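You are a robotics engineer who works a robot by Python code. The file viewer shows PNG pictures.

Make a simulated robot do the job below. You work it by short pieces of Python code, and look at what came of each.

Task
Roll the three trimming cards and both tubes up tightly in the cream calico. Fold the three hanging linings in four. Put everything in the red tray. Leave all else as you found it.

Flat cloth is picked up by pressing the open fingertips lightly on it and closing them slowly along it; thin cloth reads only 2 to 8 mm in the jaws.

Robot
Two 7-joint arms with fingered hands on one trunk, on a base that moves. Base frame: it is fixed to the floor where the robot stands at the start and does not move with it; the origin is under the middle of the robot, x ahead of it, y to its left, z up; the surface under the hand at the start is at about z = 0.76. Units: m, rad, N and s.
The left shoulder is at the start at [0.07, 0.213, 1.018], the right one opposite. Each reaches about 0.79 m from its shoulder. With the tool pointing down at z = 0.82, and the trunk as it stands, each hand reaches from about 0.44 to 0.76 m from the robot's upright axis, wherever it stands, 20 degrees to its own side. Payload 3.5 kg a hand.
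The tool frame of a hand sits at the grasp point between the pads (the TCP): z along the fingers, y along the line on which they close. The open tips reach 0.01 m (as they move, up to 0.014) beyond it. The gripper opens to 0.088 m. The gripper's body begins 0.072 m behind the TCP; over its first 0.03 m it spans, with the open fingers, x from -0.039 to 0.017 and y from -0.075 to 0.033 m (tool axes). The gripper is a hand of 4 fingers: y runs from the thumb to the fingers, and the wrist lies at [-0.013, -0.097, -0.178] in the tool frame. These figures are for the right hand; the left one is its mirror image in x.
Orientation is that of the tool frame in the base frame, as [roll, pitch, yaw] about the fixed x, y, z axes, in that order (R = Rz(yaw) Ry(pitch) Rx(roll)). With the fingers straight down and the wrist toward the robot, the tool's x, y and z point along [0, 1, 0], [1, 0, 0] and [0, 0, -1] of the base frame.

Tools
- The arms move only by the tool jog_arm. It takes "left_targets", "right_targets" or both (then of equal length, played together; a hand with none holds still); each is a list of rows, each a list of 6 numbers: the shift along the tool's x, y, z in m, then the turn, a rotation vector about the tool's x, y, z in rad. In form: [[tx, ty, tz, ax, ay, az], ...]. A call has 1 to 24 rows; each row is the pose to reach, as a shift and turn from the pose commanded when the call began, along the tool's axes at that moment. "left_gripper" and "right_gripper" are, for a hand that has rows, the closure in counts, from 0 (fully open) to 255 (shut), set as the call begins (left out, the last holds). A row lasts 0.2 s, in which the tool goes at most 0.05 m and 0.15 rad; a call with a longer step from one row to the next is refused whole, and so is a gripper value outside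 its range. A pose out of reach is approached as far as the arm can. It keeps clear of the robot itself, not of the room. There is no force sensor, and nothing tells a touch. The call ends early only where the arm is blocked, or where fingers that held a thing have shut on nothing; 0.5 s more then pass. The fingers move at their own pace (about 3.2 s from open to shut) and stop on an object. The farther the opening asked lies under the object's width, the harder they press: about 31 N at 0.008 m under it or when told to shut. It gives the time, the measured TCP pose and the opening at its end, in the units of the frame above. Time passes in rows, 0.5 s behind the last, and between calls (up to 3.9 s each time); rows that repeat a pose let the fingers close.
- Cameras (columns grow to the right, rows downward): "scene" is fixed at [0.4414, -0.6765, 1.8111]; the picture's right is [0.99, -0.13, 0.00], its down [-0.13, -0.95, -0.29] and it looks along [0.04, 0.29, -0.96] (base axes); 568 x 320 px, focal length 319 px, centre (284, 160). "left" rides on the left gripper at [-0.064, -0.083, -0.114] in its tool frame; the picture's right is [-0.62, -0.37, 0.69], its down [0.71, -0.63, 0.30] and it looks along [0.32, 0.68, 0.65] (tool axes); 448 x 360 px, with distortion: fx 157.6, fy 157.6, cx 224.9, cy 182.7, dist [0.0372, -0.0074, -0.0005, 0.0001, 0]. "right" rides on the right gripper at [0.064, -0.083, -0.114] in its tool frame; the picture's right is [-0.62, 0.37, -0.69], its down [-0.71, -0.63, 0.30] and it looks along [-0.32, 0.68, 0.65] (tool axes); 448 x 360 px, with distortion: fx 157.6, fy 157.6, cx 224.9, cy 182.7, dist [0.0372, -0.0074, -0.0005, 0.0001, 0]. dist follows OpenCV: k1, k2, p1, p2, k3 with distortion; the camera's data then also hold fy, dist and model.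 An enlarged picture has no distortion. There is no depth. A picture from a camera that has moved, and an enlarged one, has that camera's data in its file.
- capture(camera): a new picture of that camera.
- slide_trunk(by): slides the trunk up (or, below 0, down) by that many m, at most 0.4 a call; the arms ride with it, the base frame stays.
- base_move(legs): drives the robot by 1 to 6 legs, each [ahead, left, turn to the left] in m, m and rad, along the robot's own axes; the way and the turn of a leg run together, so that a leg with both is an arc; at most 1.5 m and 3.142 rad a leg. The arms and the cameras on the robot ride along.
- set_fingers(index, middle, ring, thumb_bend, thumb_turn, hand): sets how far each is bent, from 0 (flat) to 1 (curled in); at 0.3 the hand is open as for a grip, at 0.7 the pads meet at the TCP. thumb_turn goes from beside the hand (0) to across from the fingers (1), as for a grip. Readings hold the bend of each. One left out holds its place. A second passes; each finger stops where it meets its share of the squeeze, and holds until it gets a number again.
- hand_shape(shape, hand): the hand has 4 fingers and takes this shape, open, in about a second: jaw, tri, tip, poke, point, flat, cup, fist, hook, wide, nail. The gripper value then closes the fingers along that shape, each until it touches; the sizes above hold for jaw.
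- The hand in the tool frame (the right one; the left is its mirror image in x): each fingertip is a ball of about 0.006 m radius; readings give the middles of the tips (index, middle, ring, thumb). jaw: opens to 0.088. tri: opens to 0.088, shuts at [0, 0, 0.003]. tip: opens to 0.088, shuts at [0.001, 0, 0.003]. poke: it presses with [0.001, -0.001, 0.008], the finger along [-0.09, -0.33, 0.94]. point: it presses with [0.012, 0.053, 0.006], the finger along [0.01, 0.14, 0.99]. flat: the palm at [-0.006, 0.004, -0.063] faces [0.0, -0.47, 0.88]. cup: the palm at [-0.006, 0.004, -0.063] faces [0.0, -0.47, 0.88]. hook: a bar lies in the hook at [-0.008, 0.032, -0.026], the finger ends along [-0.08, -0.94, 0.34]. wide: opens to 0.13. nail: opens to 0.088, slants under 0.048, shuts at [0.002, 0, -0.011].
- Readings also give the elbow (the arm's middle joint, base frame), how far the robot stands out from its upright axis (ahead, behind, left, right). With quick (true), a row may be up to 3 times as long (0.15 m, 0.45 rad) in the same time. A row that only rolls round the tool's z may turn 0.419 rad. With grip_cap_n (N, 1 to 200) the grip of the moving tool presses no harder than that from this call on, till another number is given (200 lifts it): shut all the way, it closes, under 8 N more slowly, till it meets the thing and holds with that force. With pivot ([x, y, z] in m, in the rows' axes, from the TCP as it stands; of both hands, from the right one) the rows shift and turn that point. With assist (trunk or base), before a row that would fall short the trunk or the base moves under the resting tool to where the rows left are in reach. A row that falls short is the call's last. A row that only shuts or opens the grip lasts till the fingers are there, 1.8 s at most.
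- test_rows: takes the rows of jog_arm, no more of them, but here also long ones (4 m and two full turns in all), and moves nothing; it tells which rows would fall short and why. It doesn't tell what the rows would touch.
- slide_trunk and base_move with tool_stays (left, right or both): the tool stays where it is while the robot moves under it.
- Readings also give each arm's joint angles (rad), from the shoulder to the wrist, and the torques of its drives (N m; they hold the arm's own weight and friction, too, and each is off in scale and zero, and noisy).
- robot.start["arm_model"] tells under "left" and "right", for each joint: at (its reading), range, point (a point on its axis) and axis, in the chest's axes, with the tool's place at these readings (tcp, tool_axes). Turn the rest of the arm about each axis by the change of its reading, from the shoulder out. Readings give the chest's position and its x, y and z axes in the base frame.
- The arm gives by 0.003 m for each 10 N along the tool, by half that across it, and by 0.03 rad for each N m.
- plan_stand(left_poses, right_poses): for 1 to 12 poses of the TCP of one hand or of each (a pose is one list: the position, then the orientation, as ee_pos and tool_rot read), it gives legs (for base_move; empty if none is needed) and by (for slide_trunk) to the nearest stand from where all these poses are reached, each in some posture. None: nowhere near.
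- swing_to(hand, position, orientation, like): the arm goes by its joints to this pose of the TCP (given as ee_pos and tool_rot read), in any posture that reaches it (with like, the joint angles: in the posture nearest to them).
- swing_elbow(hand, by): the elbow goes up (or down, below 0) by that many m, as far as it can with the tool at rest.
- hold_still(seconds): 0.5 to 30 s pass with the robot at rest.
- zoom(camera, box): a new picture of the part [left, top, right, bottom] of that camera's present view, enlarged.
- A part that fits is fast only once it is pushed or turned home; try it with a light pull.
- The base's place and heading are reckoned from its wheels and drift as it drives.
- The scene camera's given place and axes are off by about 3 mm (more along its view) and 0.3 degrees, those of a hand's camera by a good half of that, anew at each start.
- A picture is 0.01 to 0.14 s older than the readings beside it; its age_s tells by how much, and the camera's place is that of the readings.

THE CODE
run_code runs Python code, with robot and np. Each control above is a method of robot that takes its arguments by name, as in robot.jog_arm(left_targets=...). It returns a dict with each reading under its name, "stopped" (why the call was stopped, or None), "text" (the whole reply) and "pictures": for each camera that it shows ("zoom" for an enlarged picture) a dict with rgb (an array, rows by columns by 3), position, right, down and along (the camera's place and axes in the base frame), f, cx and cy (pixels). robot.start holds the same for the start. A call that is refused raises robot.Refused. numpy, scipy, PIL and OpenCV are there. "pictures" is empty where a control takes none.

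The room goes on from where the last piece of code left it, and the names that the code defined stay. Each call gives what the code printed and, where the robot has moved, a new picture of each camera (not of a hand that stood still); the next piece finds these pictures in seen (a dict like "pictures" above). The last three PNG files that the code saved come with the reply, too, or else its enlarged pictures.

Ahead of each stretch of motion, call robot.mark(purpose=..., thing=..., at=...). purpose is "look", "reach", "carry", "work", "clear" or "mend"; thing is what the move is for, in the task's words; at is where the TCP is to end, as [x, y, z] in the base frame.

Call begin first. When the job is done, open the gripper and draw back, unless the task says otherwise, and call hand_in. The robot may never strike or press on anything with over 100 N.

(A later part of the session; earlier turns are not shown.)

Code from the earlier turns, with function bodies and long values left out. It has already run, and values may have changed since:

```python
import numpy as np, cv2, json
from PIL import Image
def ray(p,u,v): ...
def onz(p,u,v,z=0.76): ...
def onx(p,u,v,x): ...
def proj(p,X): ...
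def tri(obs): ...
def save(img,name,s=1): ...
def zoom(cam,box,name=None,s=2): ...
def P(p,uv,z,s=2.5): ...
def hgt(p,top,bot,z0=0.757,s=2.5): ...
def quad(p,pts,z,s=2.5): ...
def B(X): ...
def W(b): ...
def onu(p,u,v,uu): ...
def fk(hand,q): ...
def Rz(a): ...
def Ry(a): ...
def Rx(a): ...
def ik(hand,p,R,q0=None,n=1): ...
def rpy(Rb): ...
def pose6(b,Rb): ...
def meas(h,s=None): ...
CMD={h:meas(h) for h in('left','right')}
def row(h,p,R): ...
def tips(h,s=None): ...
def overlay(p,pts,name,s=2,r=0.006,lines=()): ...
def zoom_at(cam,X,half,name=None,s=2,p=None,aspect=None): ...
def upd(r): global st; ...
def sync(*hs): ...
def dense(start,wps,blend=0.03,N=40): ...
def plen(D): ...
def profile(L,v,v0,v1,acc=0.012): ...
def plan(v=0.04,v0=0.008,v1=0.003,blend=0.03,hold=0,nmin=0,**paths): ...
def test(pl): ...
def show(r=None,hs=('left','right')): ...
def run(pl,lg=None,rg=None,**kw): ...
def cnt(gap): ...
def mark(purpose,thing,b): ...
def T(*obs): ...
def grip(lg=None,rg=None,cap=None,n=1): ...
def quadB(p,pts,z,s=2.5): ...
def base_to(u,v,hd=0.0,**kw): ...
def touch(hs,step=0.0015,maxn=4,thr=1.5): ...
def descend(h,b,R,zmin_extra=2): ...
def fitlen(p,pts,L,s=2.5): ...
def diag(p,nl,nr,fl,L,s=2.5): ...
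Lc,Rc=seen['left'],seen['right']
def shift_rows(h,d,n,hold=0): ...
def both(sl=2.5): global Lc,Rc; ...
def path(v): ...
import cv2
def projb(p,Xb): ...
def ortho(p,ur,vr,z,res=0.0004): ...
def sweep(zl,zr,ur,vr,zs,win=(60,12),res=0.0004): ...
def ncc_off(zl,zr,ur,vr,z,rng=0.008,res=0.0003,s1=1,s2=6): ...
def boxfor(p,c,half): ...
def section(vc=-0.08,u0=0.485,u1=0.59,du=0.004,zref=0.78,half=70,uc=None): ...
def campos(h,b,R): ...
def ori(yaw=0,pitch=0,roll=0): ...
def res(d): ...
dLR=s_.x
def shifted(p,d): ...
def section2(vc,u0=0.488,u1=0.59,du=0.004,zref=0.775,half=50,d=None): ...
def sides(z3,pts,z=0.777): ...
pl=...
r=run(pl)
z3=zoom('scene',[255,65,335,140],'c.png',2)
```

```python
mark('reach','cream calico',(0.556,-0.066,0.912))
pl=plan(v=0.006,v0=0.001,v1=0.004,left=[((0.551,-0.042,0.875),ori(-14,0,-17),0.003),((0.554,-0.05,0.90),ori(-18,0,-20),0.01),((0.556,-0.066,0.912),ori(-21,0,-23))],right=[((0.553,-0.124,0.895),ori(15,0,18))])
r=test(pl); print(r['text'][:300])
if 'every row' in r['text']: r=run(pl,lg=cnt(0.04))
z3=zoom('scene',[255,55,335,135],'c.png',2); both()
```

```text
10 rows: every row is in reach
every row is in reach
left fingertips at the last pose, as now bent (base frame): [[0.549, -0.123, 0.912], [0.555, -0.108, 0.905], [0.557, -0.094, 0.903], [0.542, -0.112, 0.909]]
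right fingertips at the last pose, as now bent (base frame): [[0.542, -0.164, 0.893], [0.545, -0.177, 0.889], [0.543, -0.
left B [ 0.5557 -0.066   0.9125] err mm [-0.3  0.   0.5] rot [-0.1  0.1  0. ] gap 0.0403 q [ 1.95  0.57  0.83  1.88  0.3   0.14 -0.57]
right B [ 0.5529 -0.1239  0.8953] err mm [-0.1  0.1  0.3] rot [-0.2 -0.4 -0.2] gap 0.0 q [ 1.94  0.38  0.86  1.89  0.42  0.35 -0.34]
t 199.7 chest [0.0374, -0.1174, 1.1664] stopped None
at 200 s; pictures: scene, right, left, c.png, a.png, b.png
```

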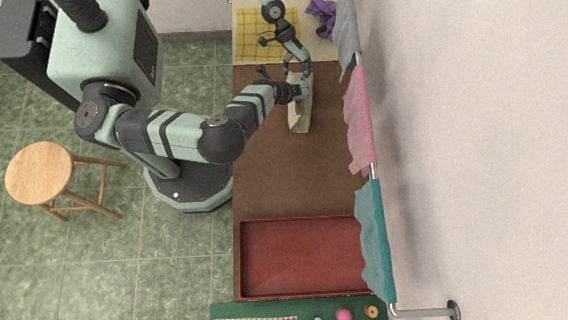

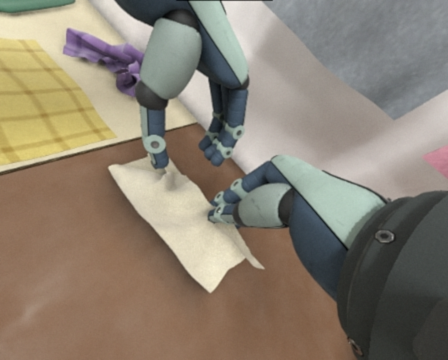

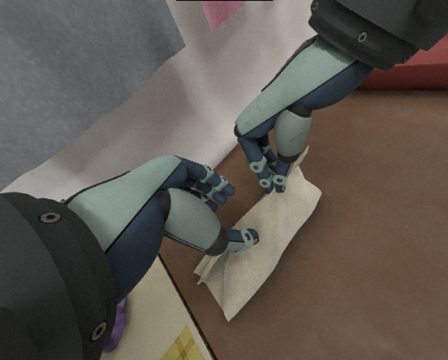

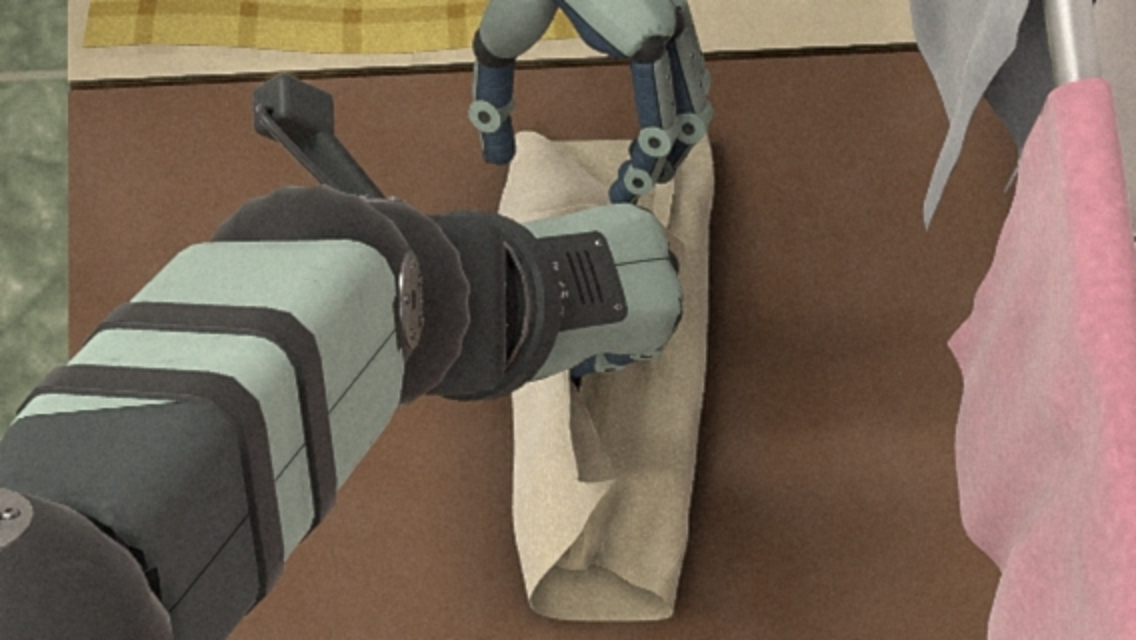

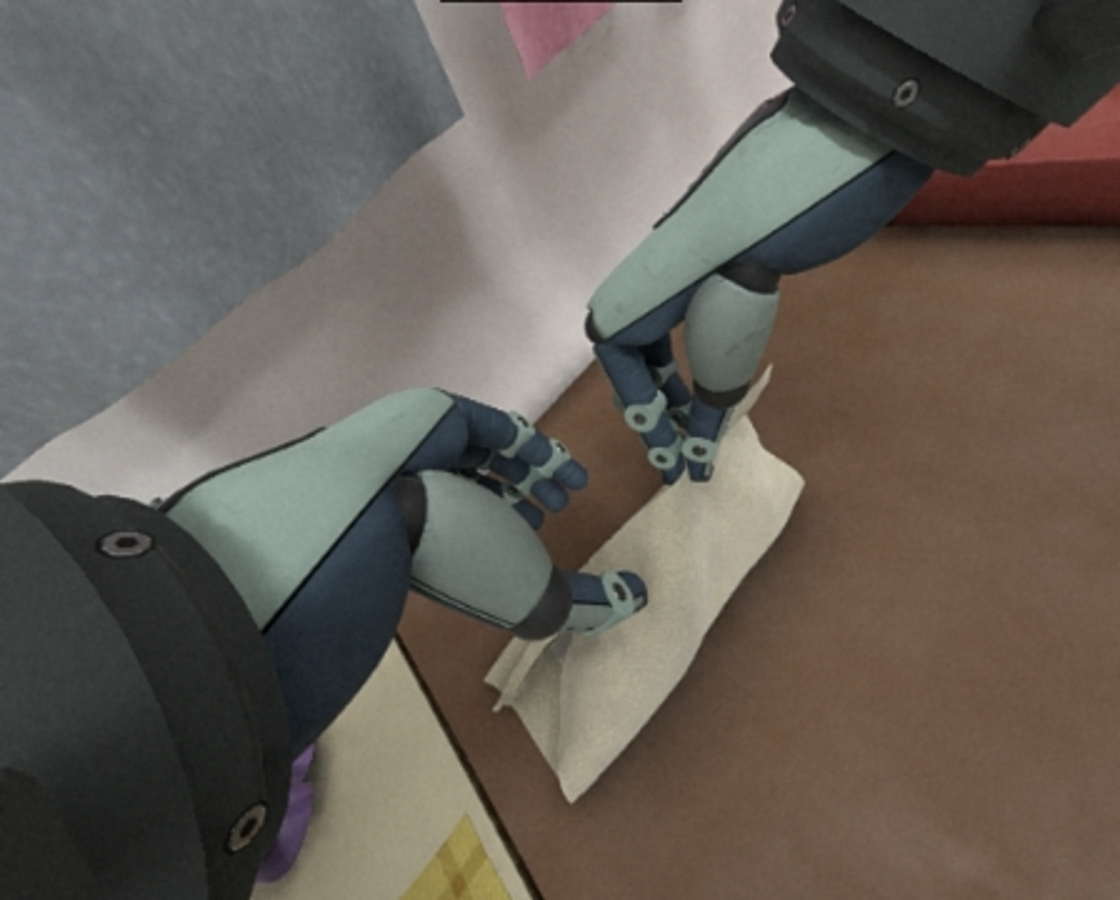

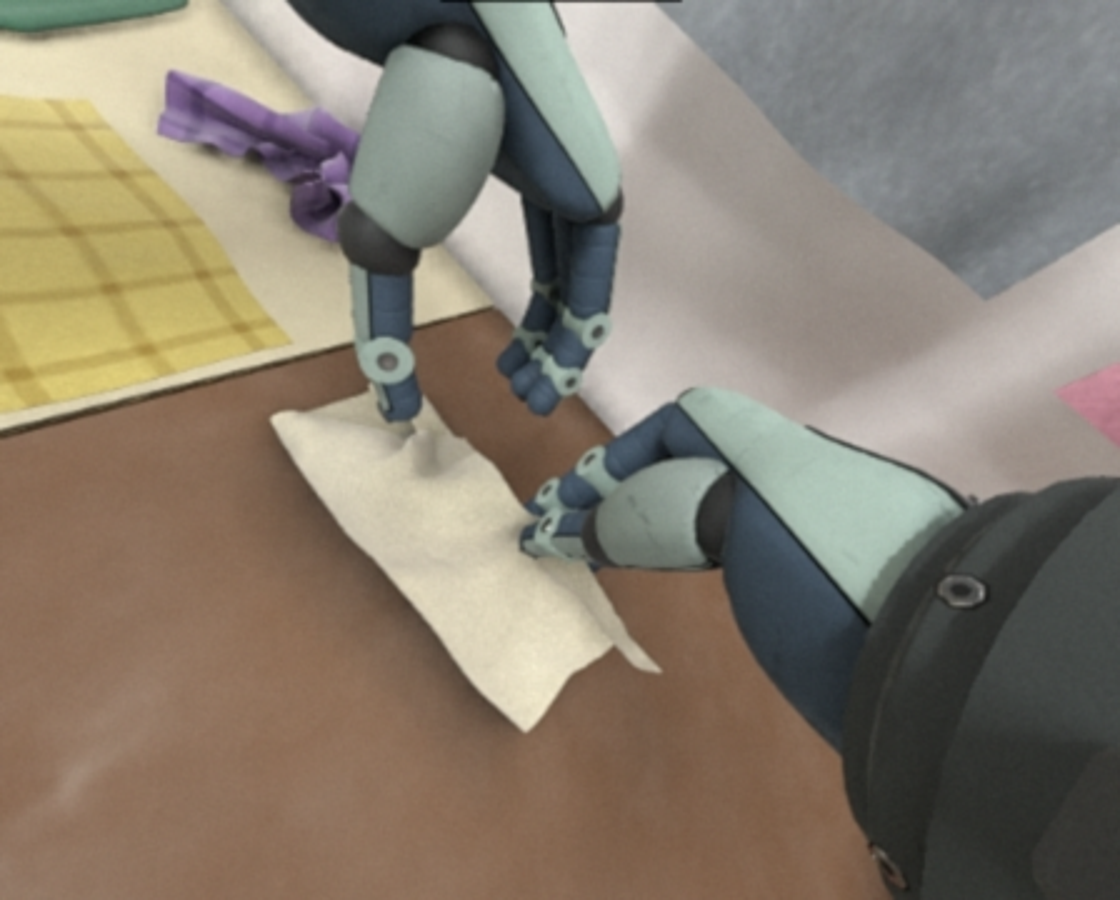

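```python
za=zoom('right',[140,140,250,228],'a.png',2); zb=zoom('left',[190,170,310,266],'b.png',2)
overlay(za,tips('left')+dLR,'a.png',2); overlay(zb,tips('right')-dLR,'b.png',2)
z4=zoom('scene',[280,62,320,100],'c.png',2)
```

```text
at 200 s; pictures: a.png, b.png, c.png
```

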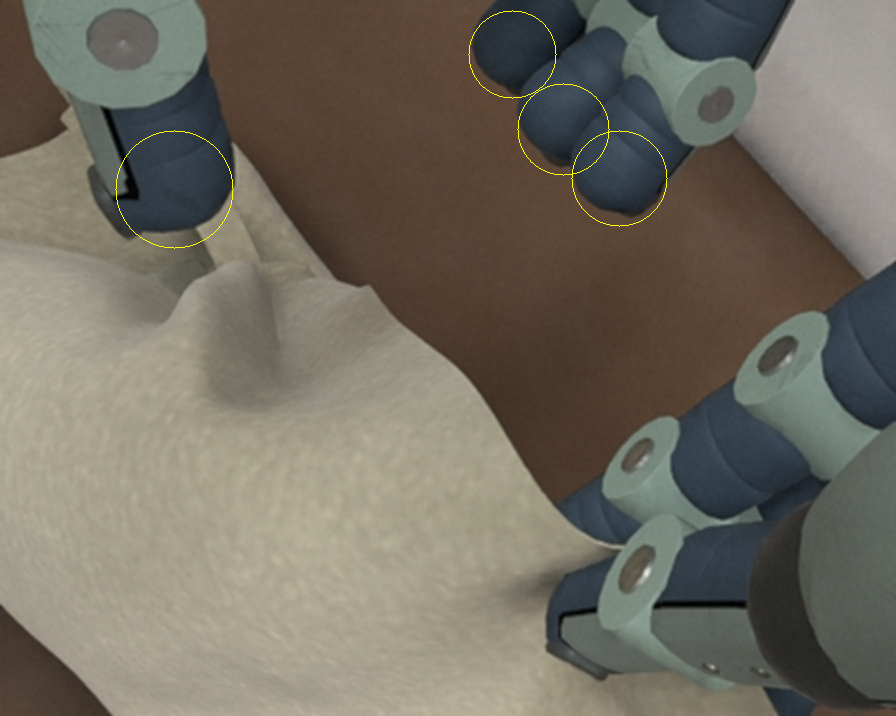

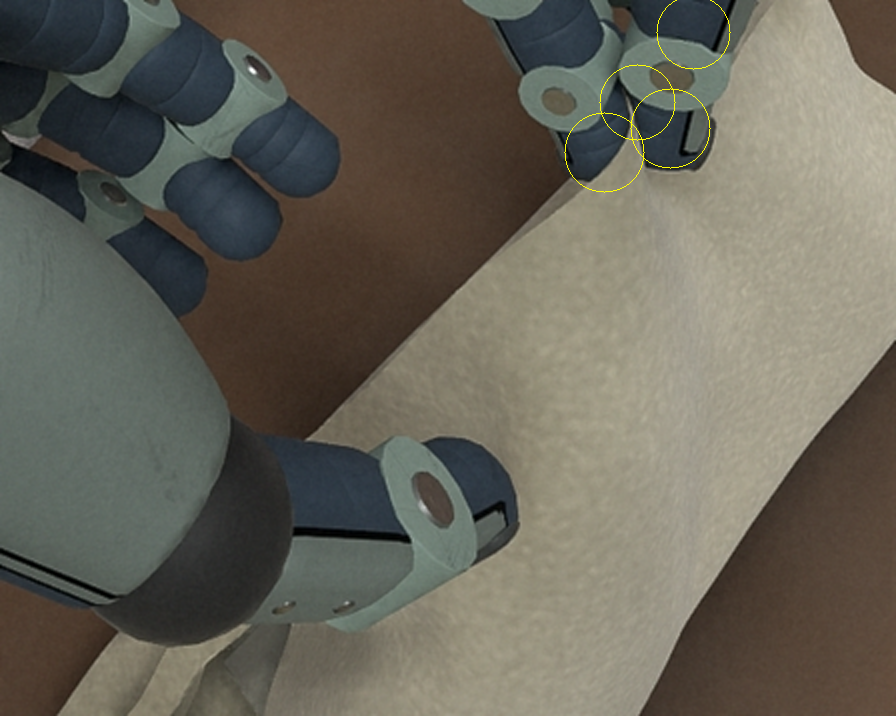

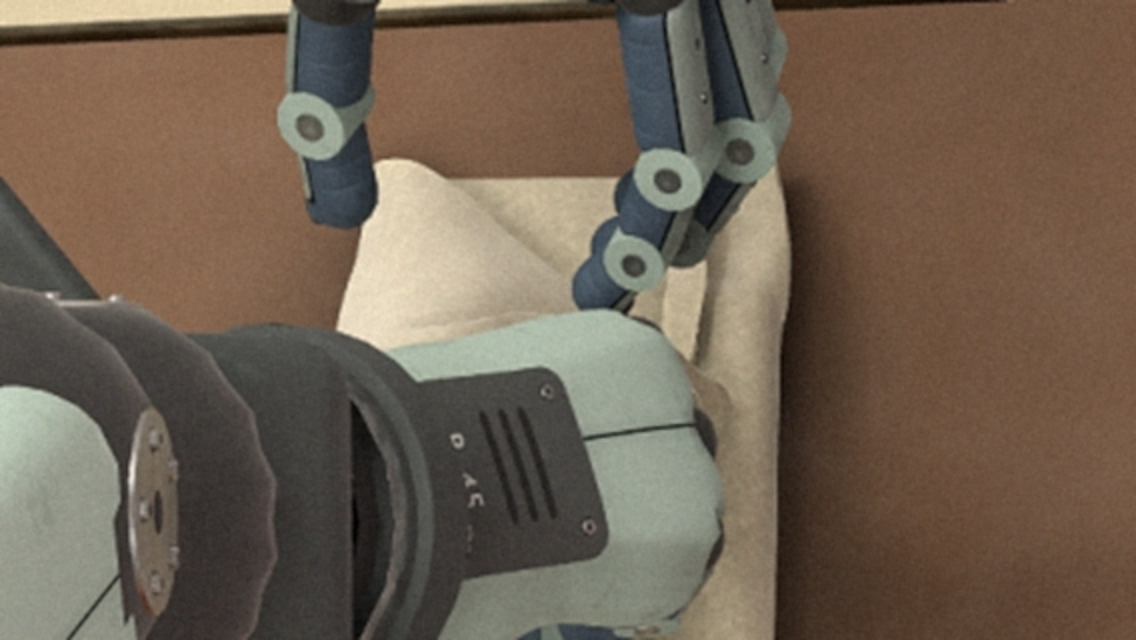

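```python
def rayp(p,px,s=2):
    x=(px[0]/s-p['cx'])/p['f'];y=(px[1]/s-p['cy'])/p.get('fy',p['f'])
    if p.get('dist') is not None:
        K=np.array([[p['f'],0,p['cx']],[0,p.get('fy',p['f']),p['cy']],[0,0,1]])
        x,y=cv2.undistortPoints(np.array([[[px[0]/s,px[1]/s]]],float),K,np.array(p['dist'],float))[0,0]
    d=x*np.array(p['right'])+y*np.array(p['down'])+np.array(p['along']);return np.array(p['position']),d/np.linalg.norm(d)
def curve_tri(pa,ptsa,pb,ptsb,sa=2,sb=2):
    ptsb=np.array(ptsb,float);t=np.linspace(0,len(ptsb)-1,300)
    cb=np.stack([np.interp(t,np.arange(len(ptsb)),ptsb[:,k]) for k in (0,1)],1);rb=[rayp(pb,q,sb) for q in cb]
    for q in ptsa:
        o,d=rayp(pa,q,sa);best=None
        for (o2,d2),qq in zip(rb,cb):
            t_=np.linalg.lstsq(np.stack([d,-d2],1),o2-o,rcond=None)[0];e=np.linalg.norm(o+t_[0]*d-o2-t_[1]*d2)
            if best is None or e<best[0]: best=(e,o+t_[0]*d,qq)
        print(q,B(best[1]).round(3),round(best[0]*1000,1),best[2].round())
curve_tri(za,[(600,545),(556,503),(510,440),(470,380),(420,335),(372,287)],shifted(zb,dLR),[(628,135),(580,190),(500,250),(420,325),(350,392),(305,440),(200,540)])
print(np.array([B(t) for t in tips('right')]).round(4))
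```

```text
(600, 545) [ 0.549 -0.118  0.904] 1.0 [628. 135.]
(556, 503) [ 0.547 -0.111  0.905] 0.0 [602. 165.]
(510, 440) [ 0.55  -0.102  0.903] 0.0 [551. 212.]
(470, 380) [ 0.557 -0.092  0.896] 0.0 [483. 266.]
(420, 335) [ 0.571 -0.078  0.874] 0.0 [397. 347.]
(372, 287) [ 0.582 -0.063  0.858] 0.0 [327. 417.]
[[ 0.5542 -0.1176  0.8934]
 [ 0.5578 -0.1299  0.8881]
 [ 0.5577 -0.1451  0.8884]
 [ 0.5492 -0.1268  0.8913]]
at 200 s; pictures: none, as the robot has not moved
```

```python
mark('work','cream calico',(0.665,-0.124,0.803))
pl=plan(v=0.016,v0=0.006,v1=0.005,
  left=[((0.562,-0.058,0.905),ori(-16,0,-20),0.01),((0.578,-0.062,0.85),ori(-8,0,-14))],
  right=[((0.60,-0.124,0.882),ori(24,2,17),0.02),((0.64,-0.124,0.845),ori(33,4,16),0.02),((0.665,-0.124,0.803),ori(40,5,15))])
r=test(pl); print(r['text'][:200])
if 'every row' in r['text']: r=run(pl,lg=0)
z3=zoom('scene',[255,55,345,140],'c.png',2); both()
```

```text
11 rows: every row is in reach
every row is in reach
left fingertips at the last pose, as now bent (base frame): [[0.595, -0.122, 0.849], [0.598, -0.109, 0.845], [0.601, -0.095, 0.845], [0.544, -0.106, 0.848]]
right fingertips at t
left B [ 0.5774 -0.0623  0.8499] err mm [-0.6 -0.3 -0.1] rot [-0.1  0.1 -0.1] gap 0.083 q [ 1.83  0.39  0.82  1.78  0.44  0.41 -0.37]
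right B [ 0.665  -0.1236  0.8034] err mm [-0.   0.4  0.4] rot [-0.  -0.1 -0.1] gap 0.0 q [ 1.55  0.18  0.73  0.99 -0.01 -0.28 -0.91]
t 202.7 chest [0.0379, -0.1175, 1.1671] stopped None
at 203 s; pictures: scene, right, left, c.png, a.png, b.png
```

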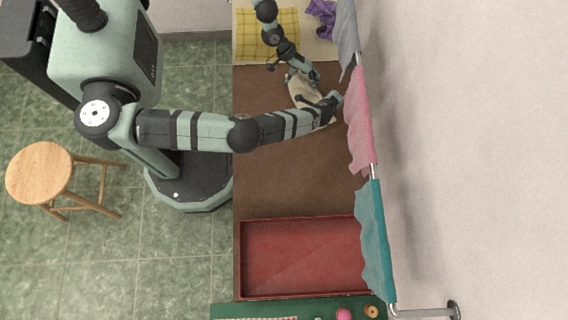

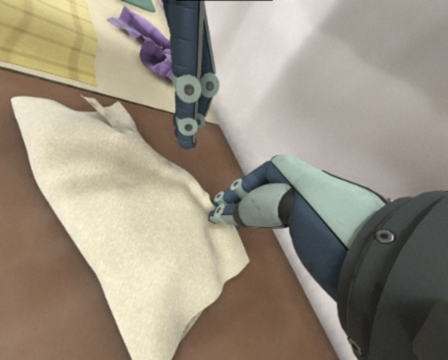

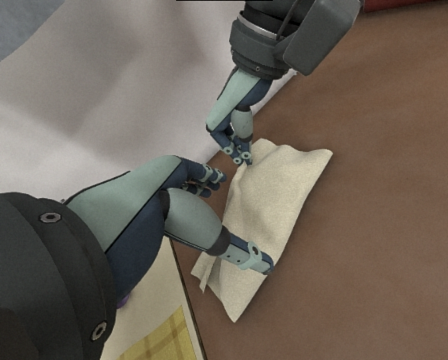

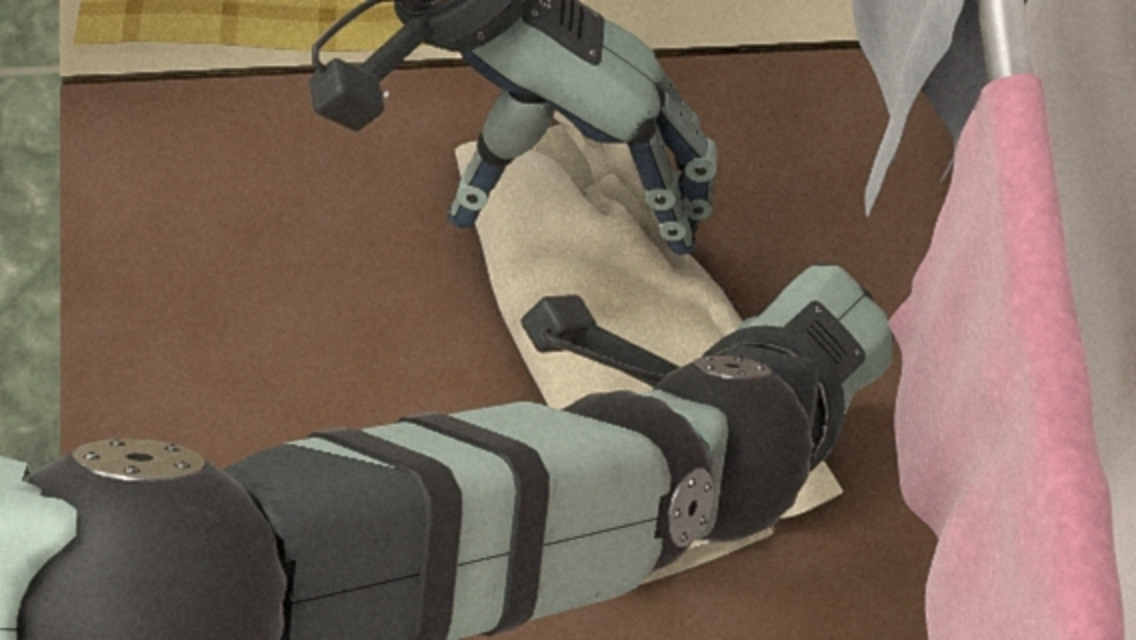

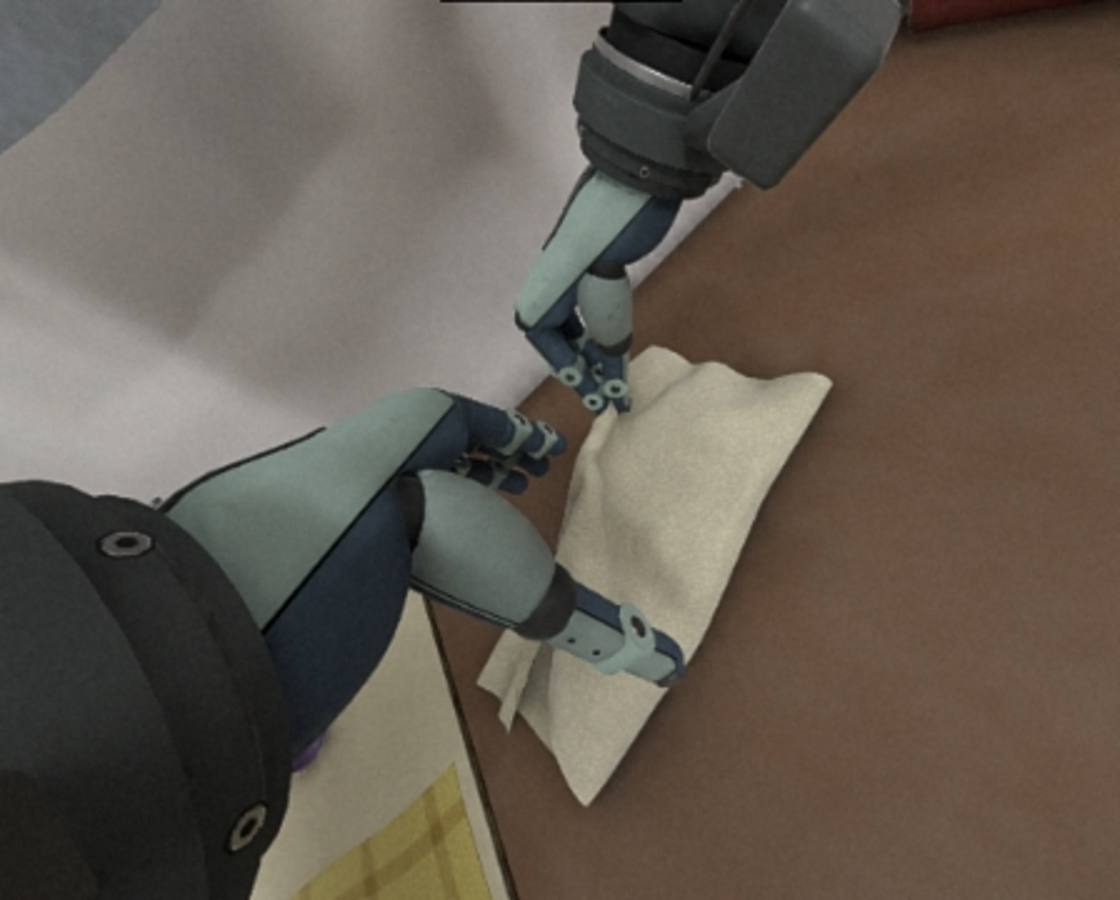

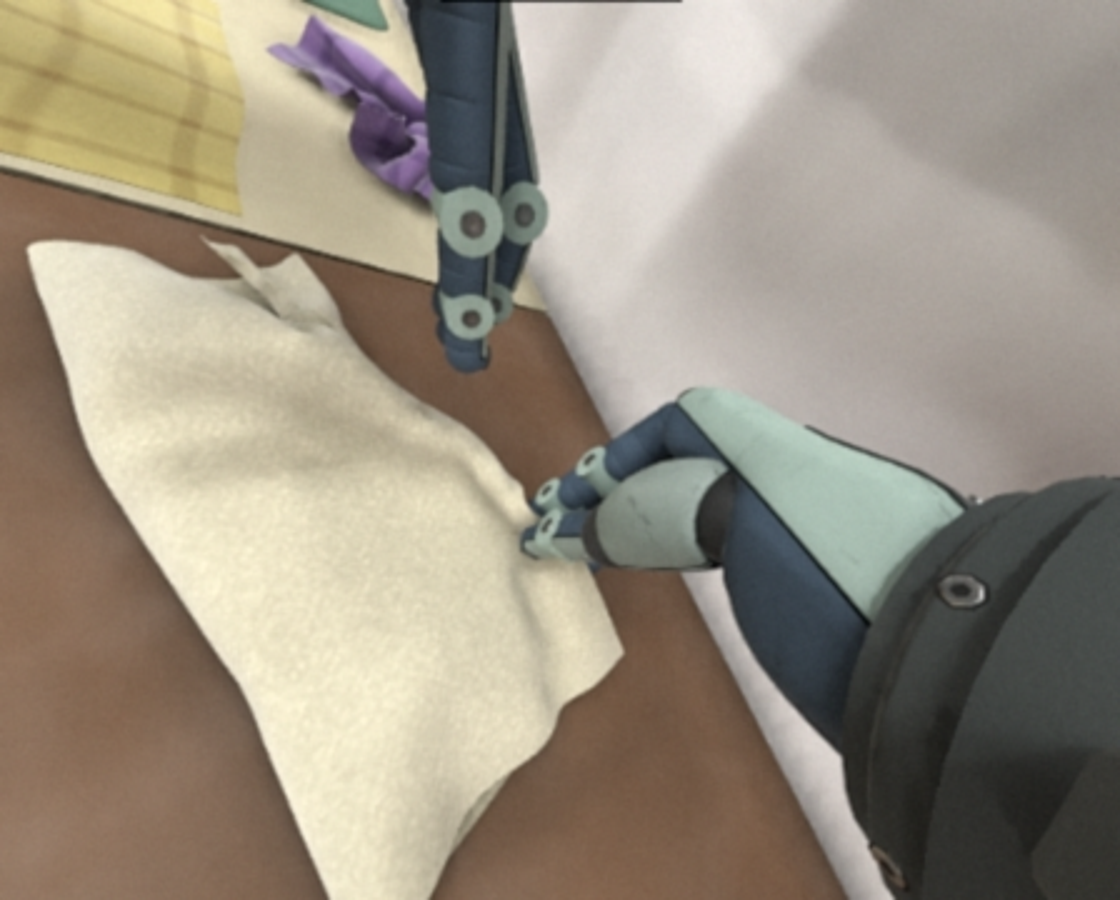

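```python
def orthos(ps,ur,vr,z,name='c.png',res=0.0005,grid=0.02):
    ims=[]
    for p in ps:
        im=np.ascontiguousarray(np.clip(ortho(p,ur,vr,z,res),0,255).astype(np.uint8))
        for u in np.arange(np.ceil(ur[0]/grid)*grid,ur[1],grid):
            x=int(round((u-ur[0])/res))
            for v in np.arange(np.ceil(vr[0]/grid)*grid,vr[1],grid):
                cv2.circle(im,(x,int(round((vr[1]-v)/res))),1,(0,255,255),-1)
            if round(u/grid)%2==0: cv2.putText(im,'%d'%round(u*100),(x-8,12),0,0.4,(255,255,0),1)
        for v in np.arange(np.ceil(vr[0]/grid)*grid,vr[1],grid):
            if round(v/grid)%2==0: cv2.putText(im,'%d'%round(v*100),(0,int(round((vr[1]-v)/res))+4),0,0.4,(255,255,0),1)
        ims.append(im)
    Image.fromarray(np.hstack(ims)).save(name)
dS=W(np.array([-0.0035,0.009,0]))
orthos([shifted(z3,dS),shifted(Lc,dLR),Rc],(0.49,0.72),(-0.24,0.08),0.775)
zb=zoom('left',[180,120,350,335],'b.png',2)
za=zoom('right',[0,70,270,359],'a.png',2)
```

```text
at 208 s; pictures: c.png, b.png, a.png
```

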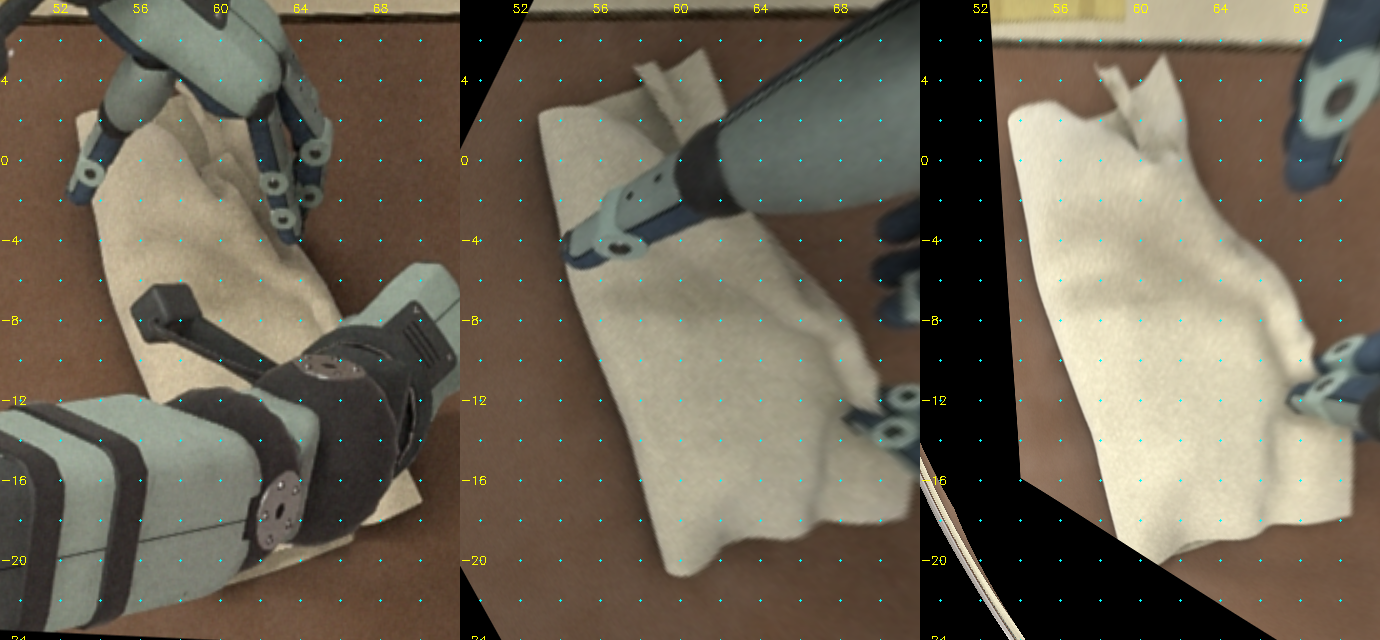

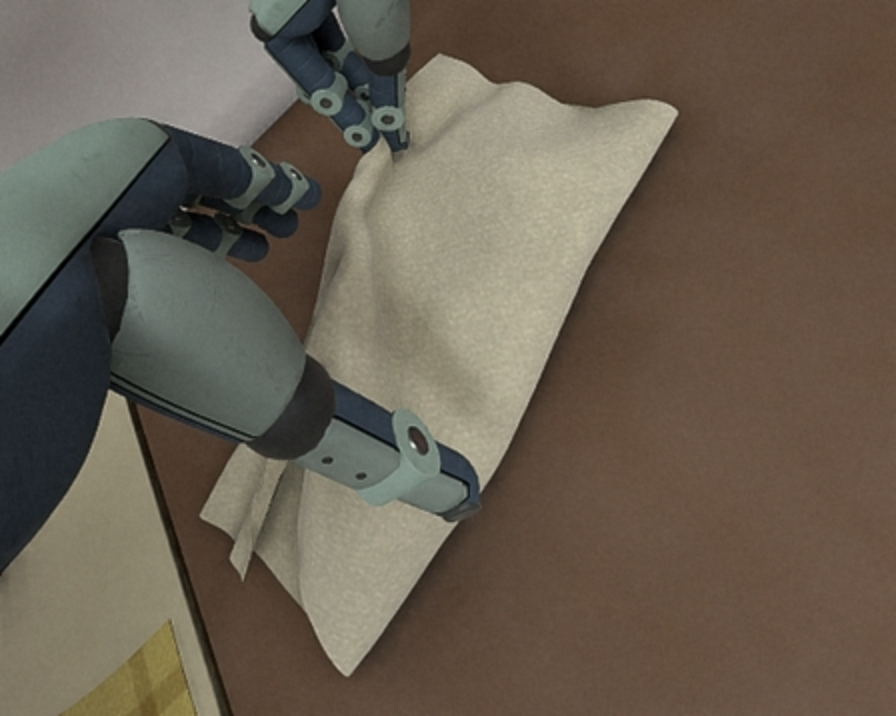

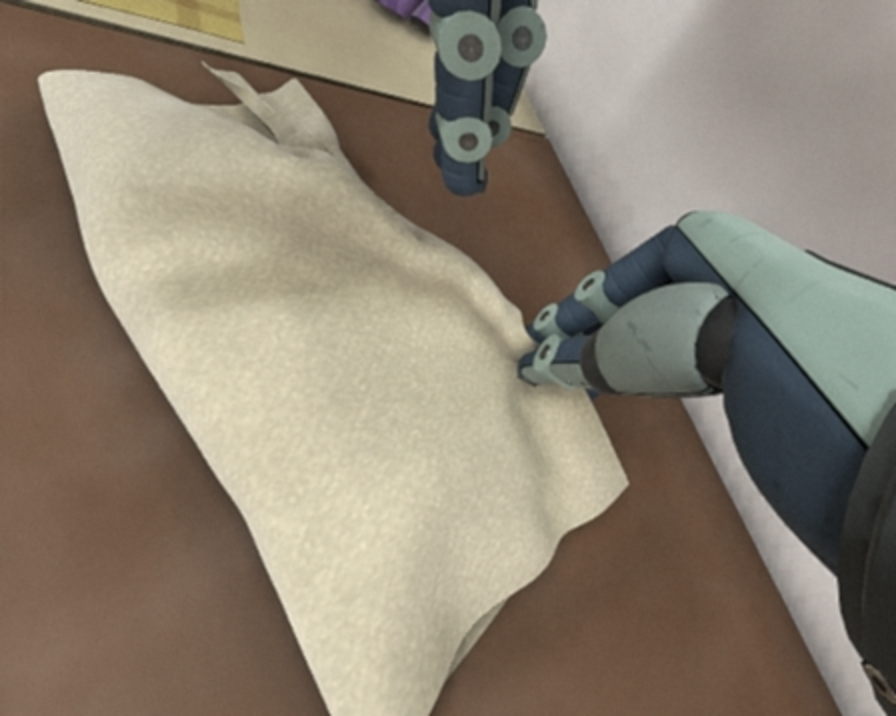

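```python
mark('mend','cream calico',(0.44,-0.155,0.785))
pl=plan(v=0.025,v0=0.008,v1=0.005,
  left=[((0.585,-0.03,0.91),ori(-6,0,-8),0.02),((0.58,0.02,0.92),ori(0,0,0))],
  right=[((0.645,-0.128,0.85),ori(32,2,12),0.03),((0.575,-0.145,0.88),ori(22,0,8),0.04),((0.50,-0.158,0.84),ori(14,0,4),0.03),((0.468,-0.16,0.795),ori(10,0,2),0.015),((0.44,-0.155,0.785),ori(6,0,0))])
r=test(pl); print(r['text'][:200])
if 'every row' in r['text']: r=run(pl,lg=cnt(0.045))
z3=zoom('scene',[240,55,340,145],'c.png',2); both()
```

```text
14 rows: every row is in reach
every row is in reach
left fingertips at the last pose, as now bent (base frame): [[0.628, -0.039, 0.919], [0.63, -0.025, 0.918], [0.632, -0.011, 0.92], [0.53, -0.025, 0.92]]
right fingertips at the l
left B [0.5803 0.0204 0.9205] err mm [0.3 0.4 0.5] rot [ 0.1  0.2 -0.1] gap 0.0452 q [ 2.1   0.41  0.81  1.9   0.82  0.34 -0.18]
right B [ 0.44   -0.1541  0.7853] err mm [-0.   0.9  0.3] rot [0.1 0.1 0. ] gap 0.0 q [1.71 0.02 0.81 2.07 1.04 0.83 0.36]
t 210.9 chest [0.0373, -0.117, 1.1657] stopped None
at 212 s; pictures: scene, right, left, c.png, a.png, b.png
```

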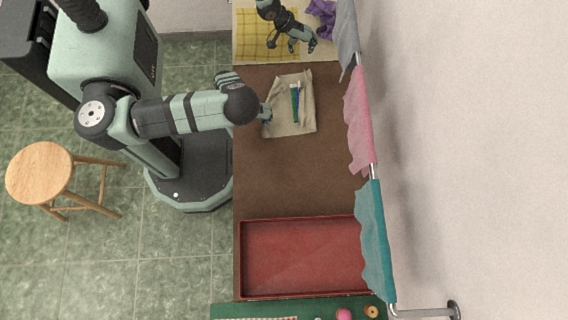

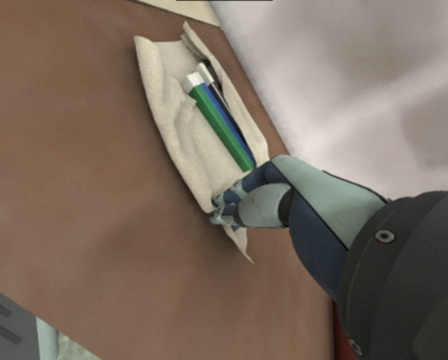

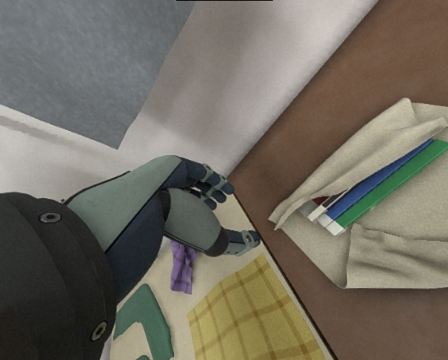

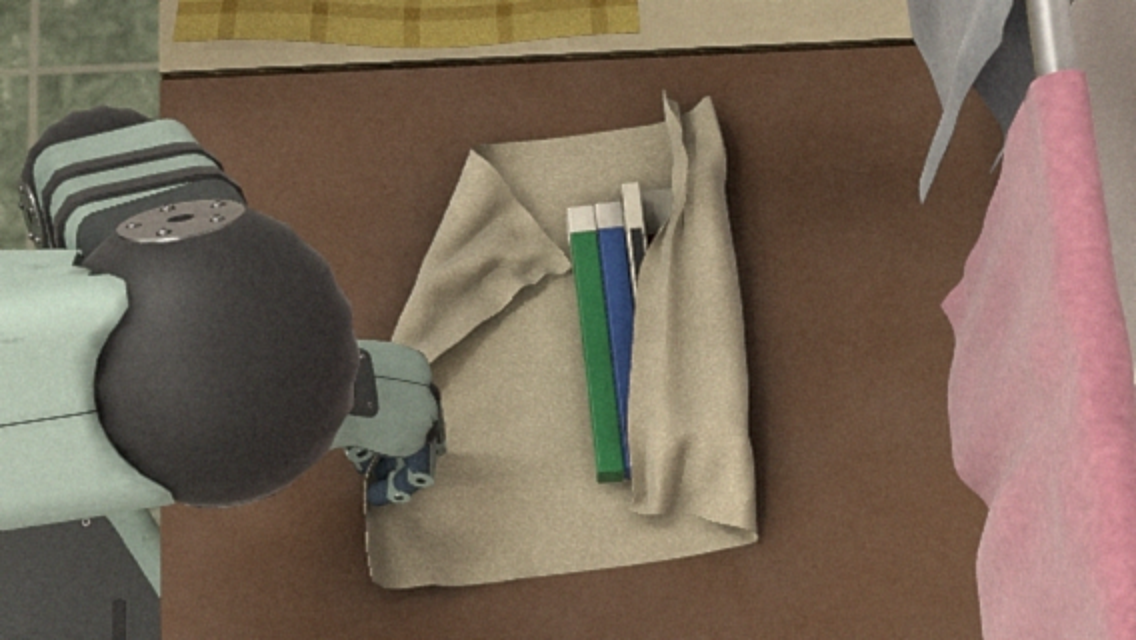

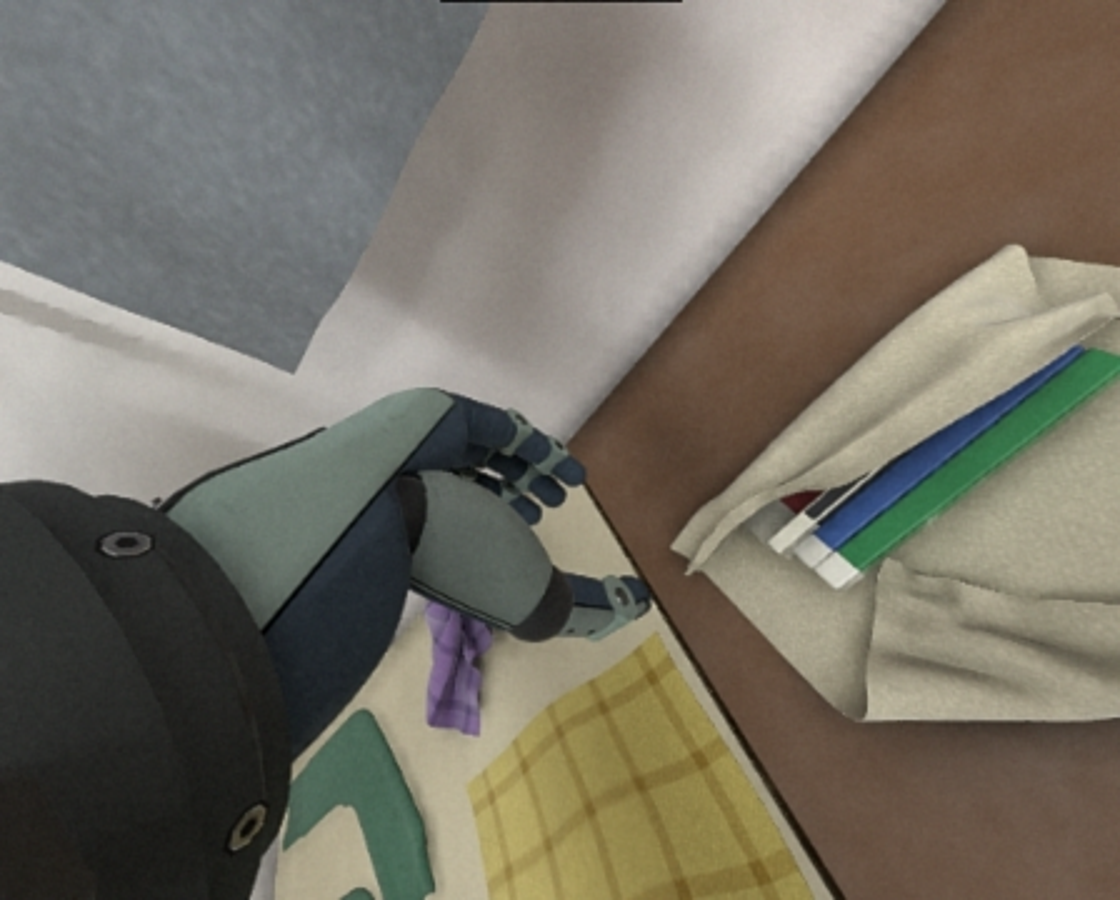

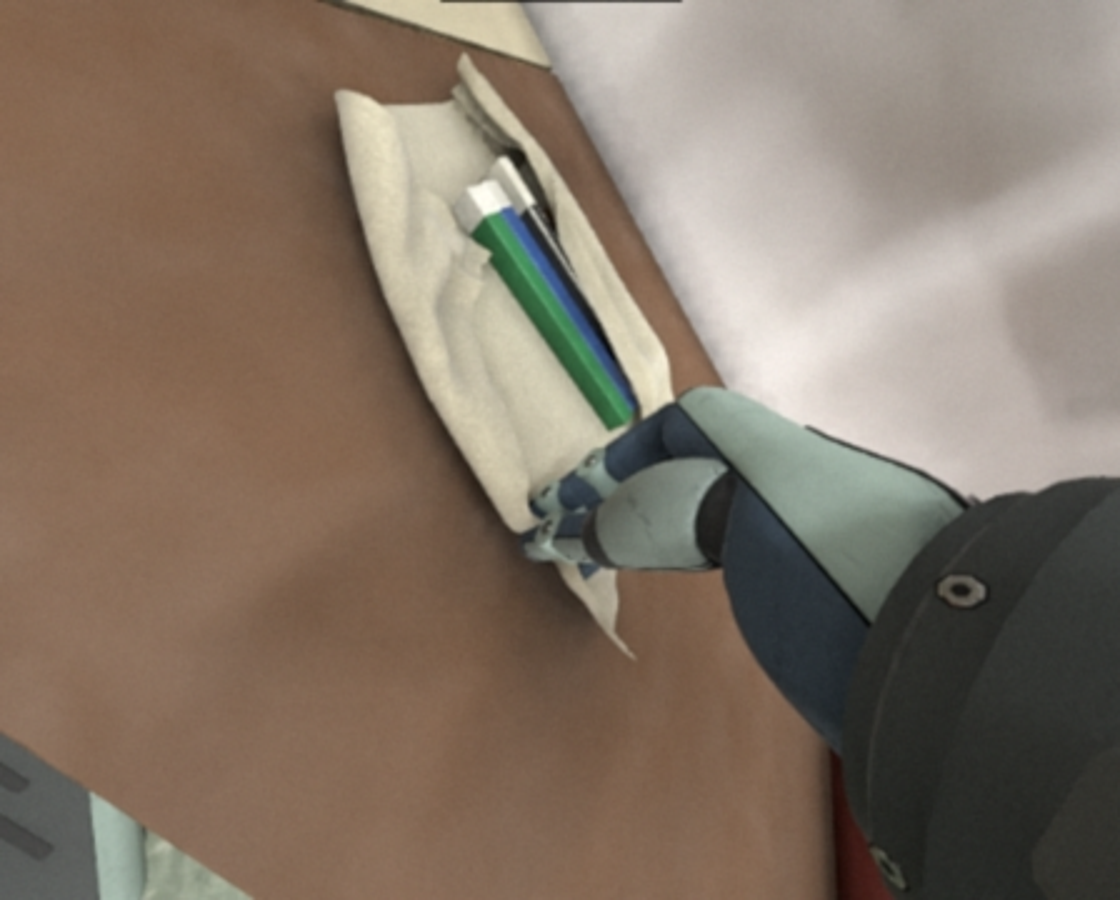

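```python
zl=zoom('left',[255,85,447,300],'a.png',2)
orthos([shifted(z3,dS),shifted(zl,dLR)],(0.40,0.68),(-0.24,0.07),0.772,res=0.0004)
zl2=zoom('left',[285,175,365,245],'b.png',2)
```

```text
at 214 s; pictures: a.png, c.png, b.png
```

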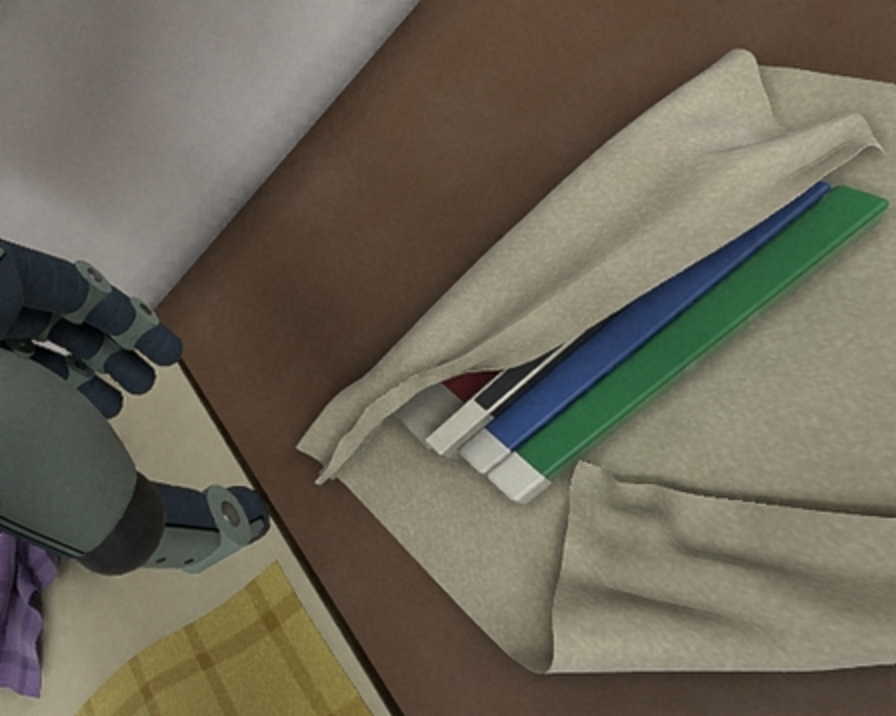

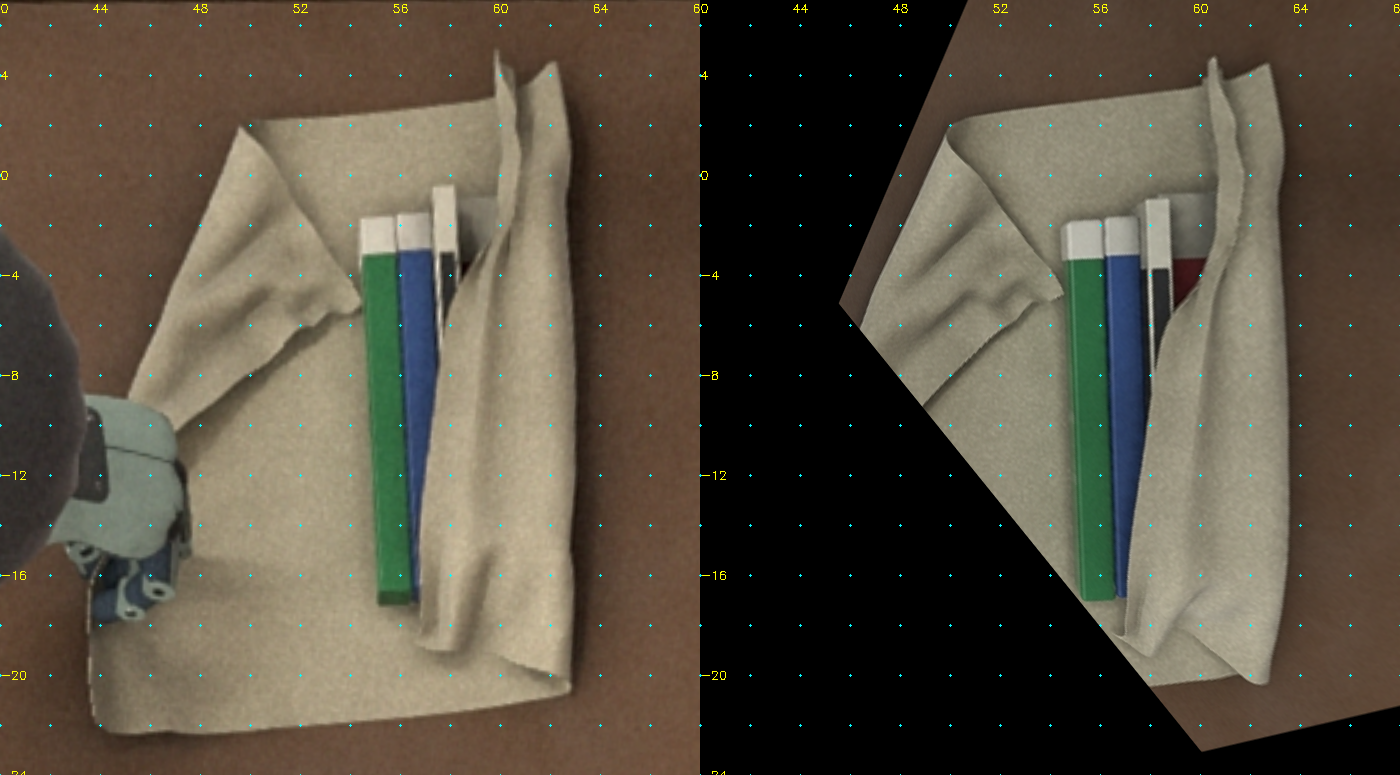

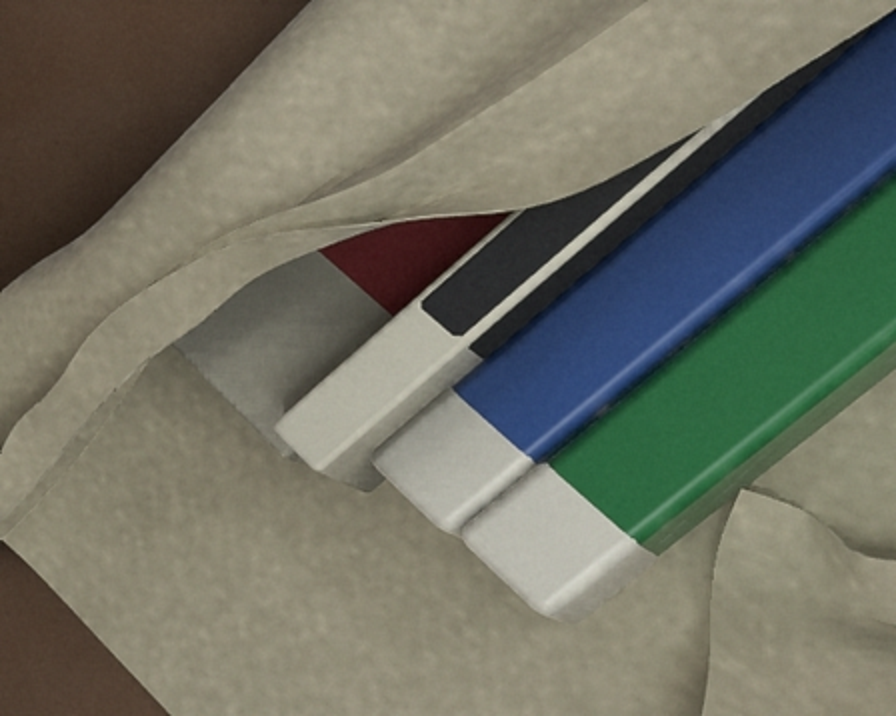

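```python
mark('mend','cream calico',(0.39,-0.155,0.785))
base_to(-0.005,-0.112)
p0=B(CMD['right'][0]);print(p0)
z3=zoom('scene',[232,55,332,145],'c.png',2); both()
zr=zoom('right',[120,20,290,270],'b.png',2)
```

```text
base [-0.0068 -0.1163  0.    ] 0.08715452090108512
left B [0.5318 0.02   0.9197] err mm [0. 0. 0.] rot [0. 0. 0.] gap 0.0452 q [ 2.09  0.41  0.81  1.9   0.81  0.35 -0.18]
right B [ 0.3917 -0.1543  0.7852] err mm [0. 0. 0.] rot [0. 0. 0.] gap 0.0 q [1.71 0.02 0.81 2.07 1.04 0.83 0.35]
t 215.1 chest [-0.0114, -0.1129, 1.1655] stopped None
[ 0.3917 -0.1543  0.7852]
at 215 s; pictures: scene, right, left, c.png, a.png, b.png
```

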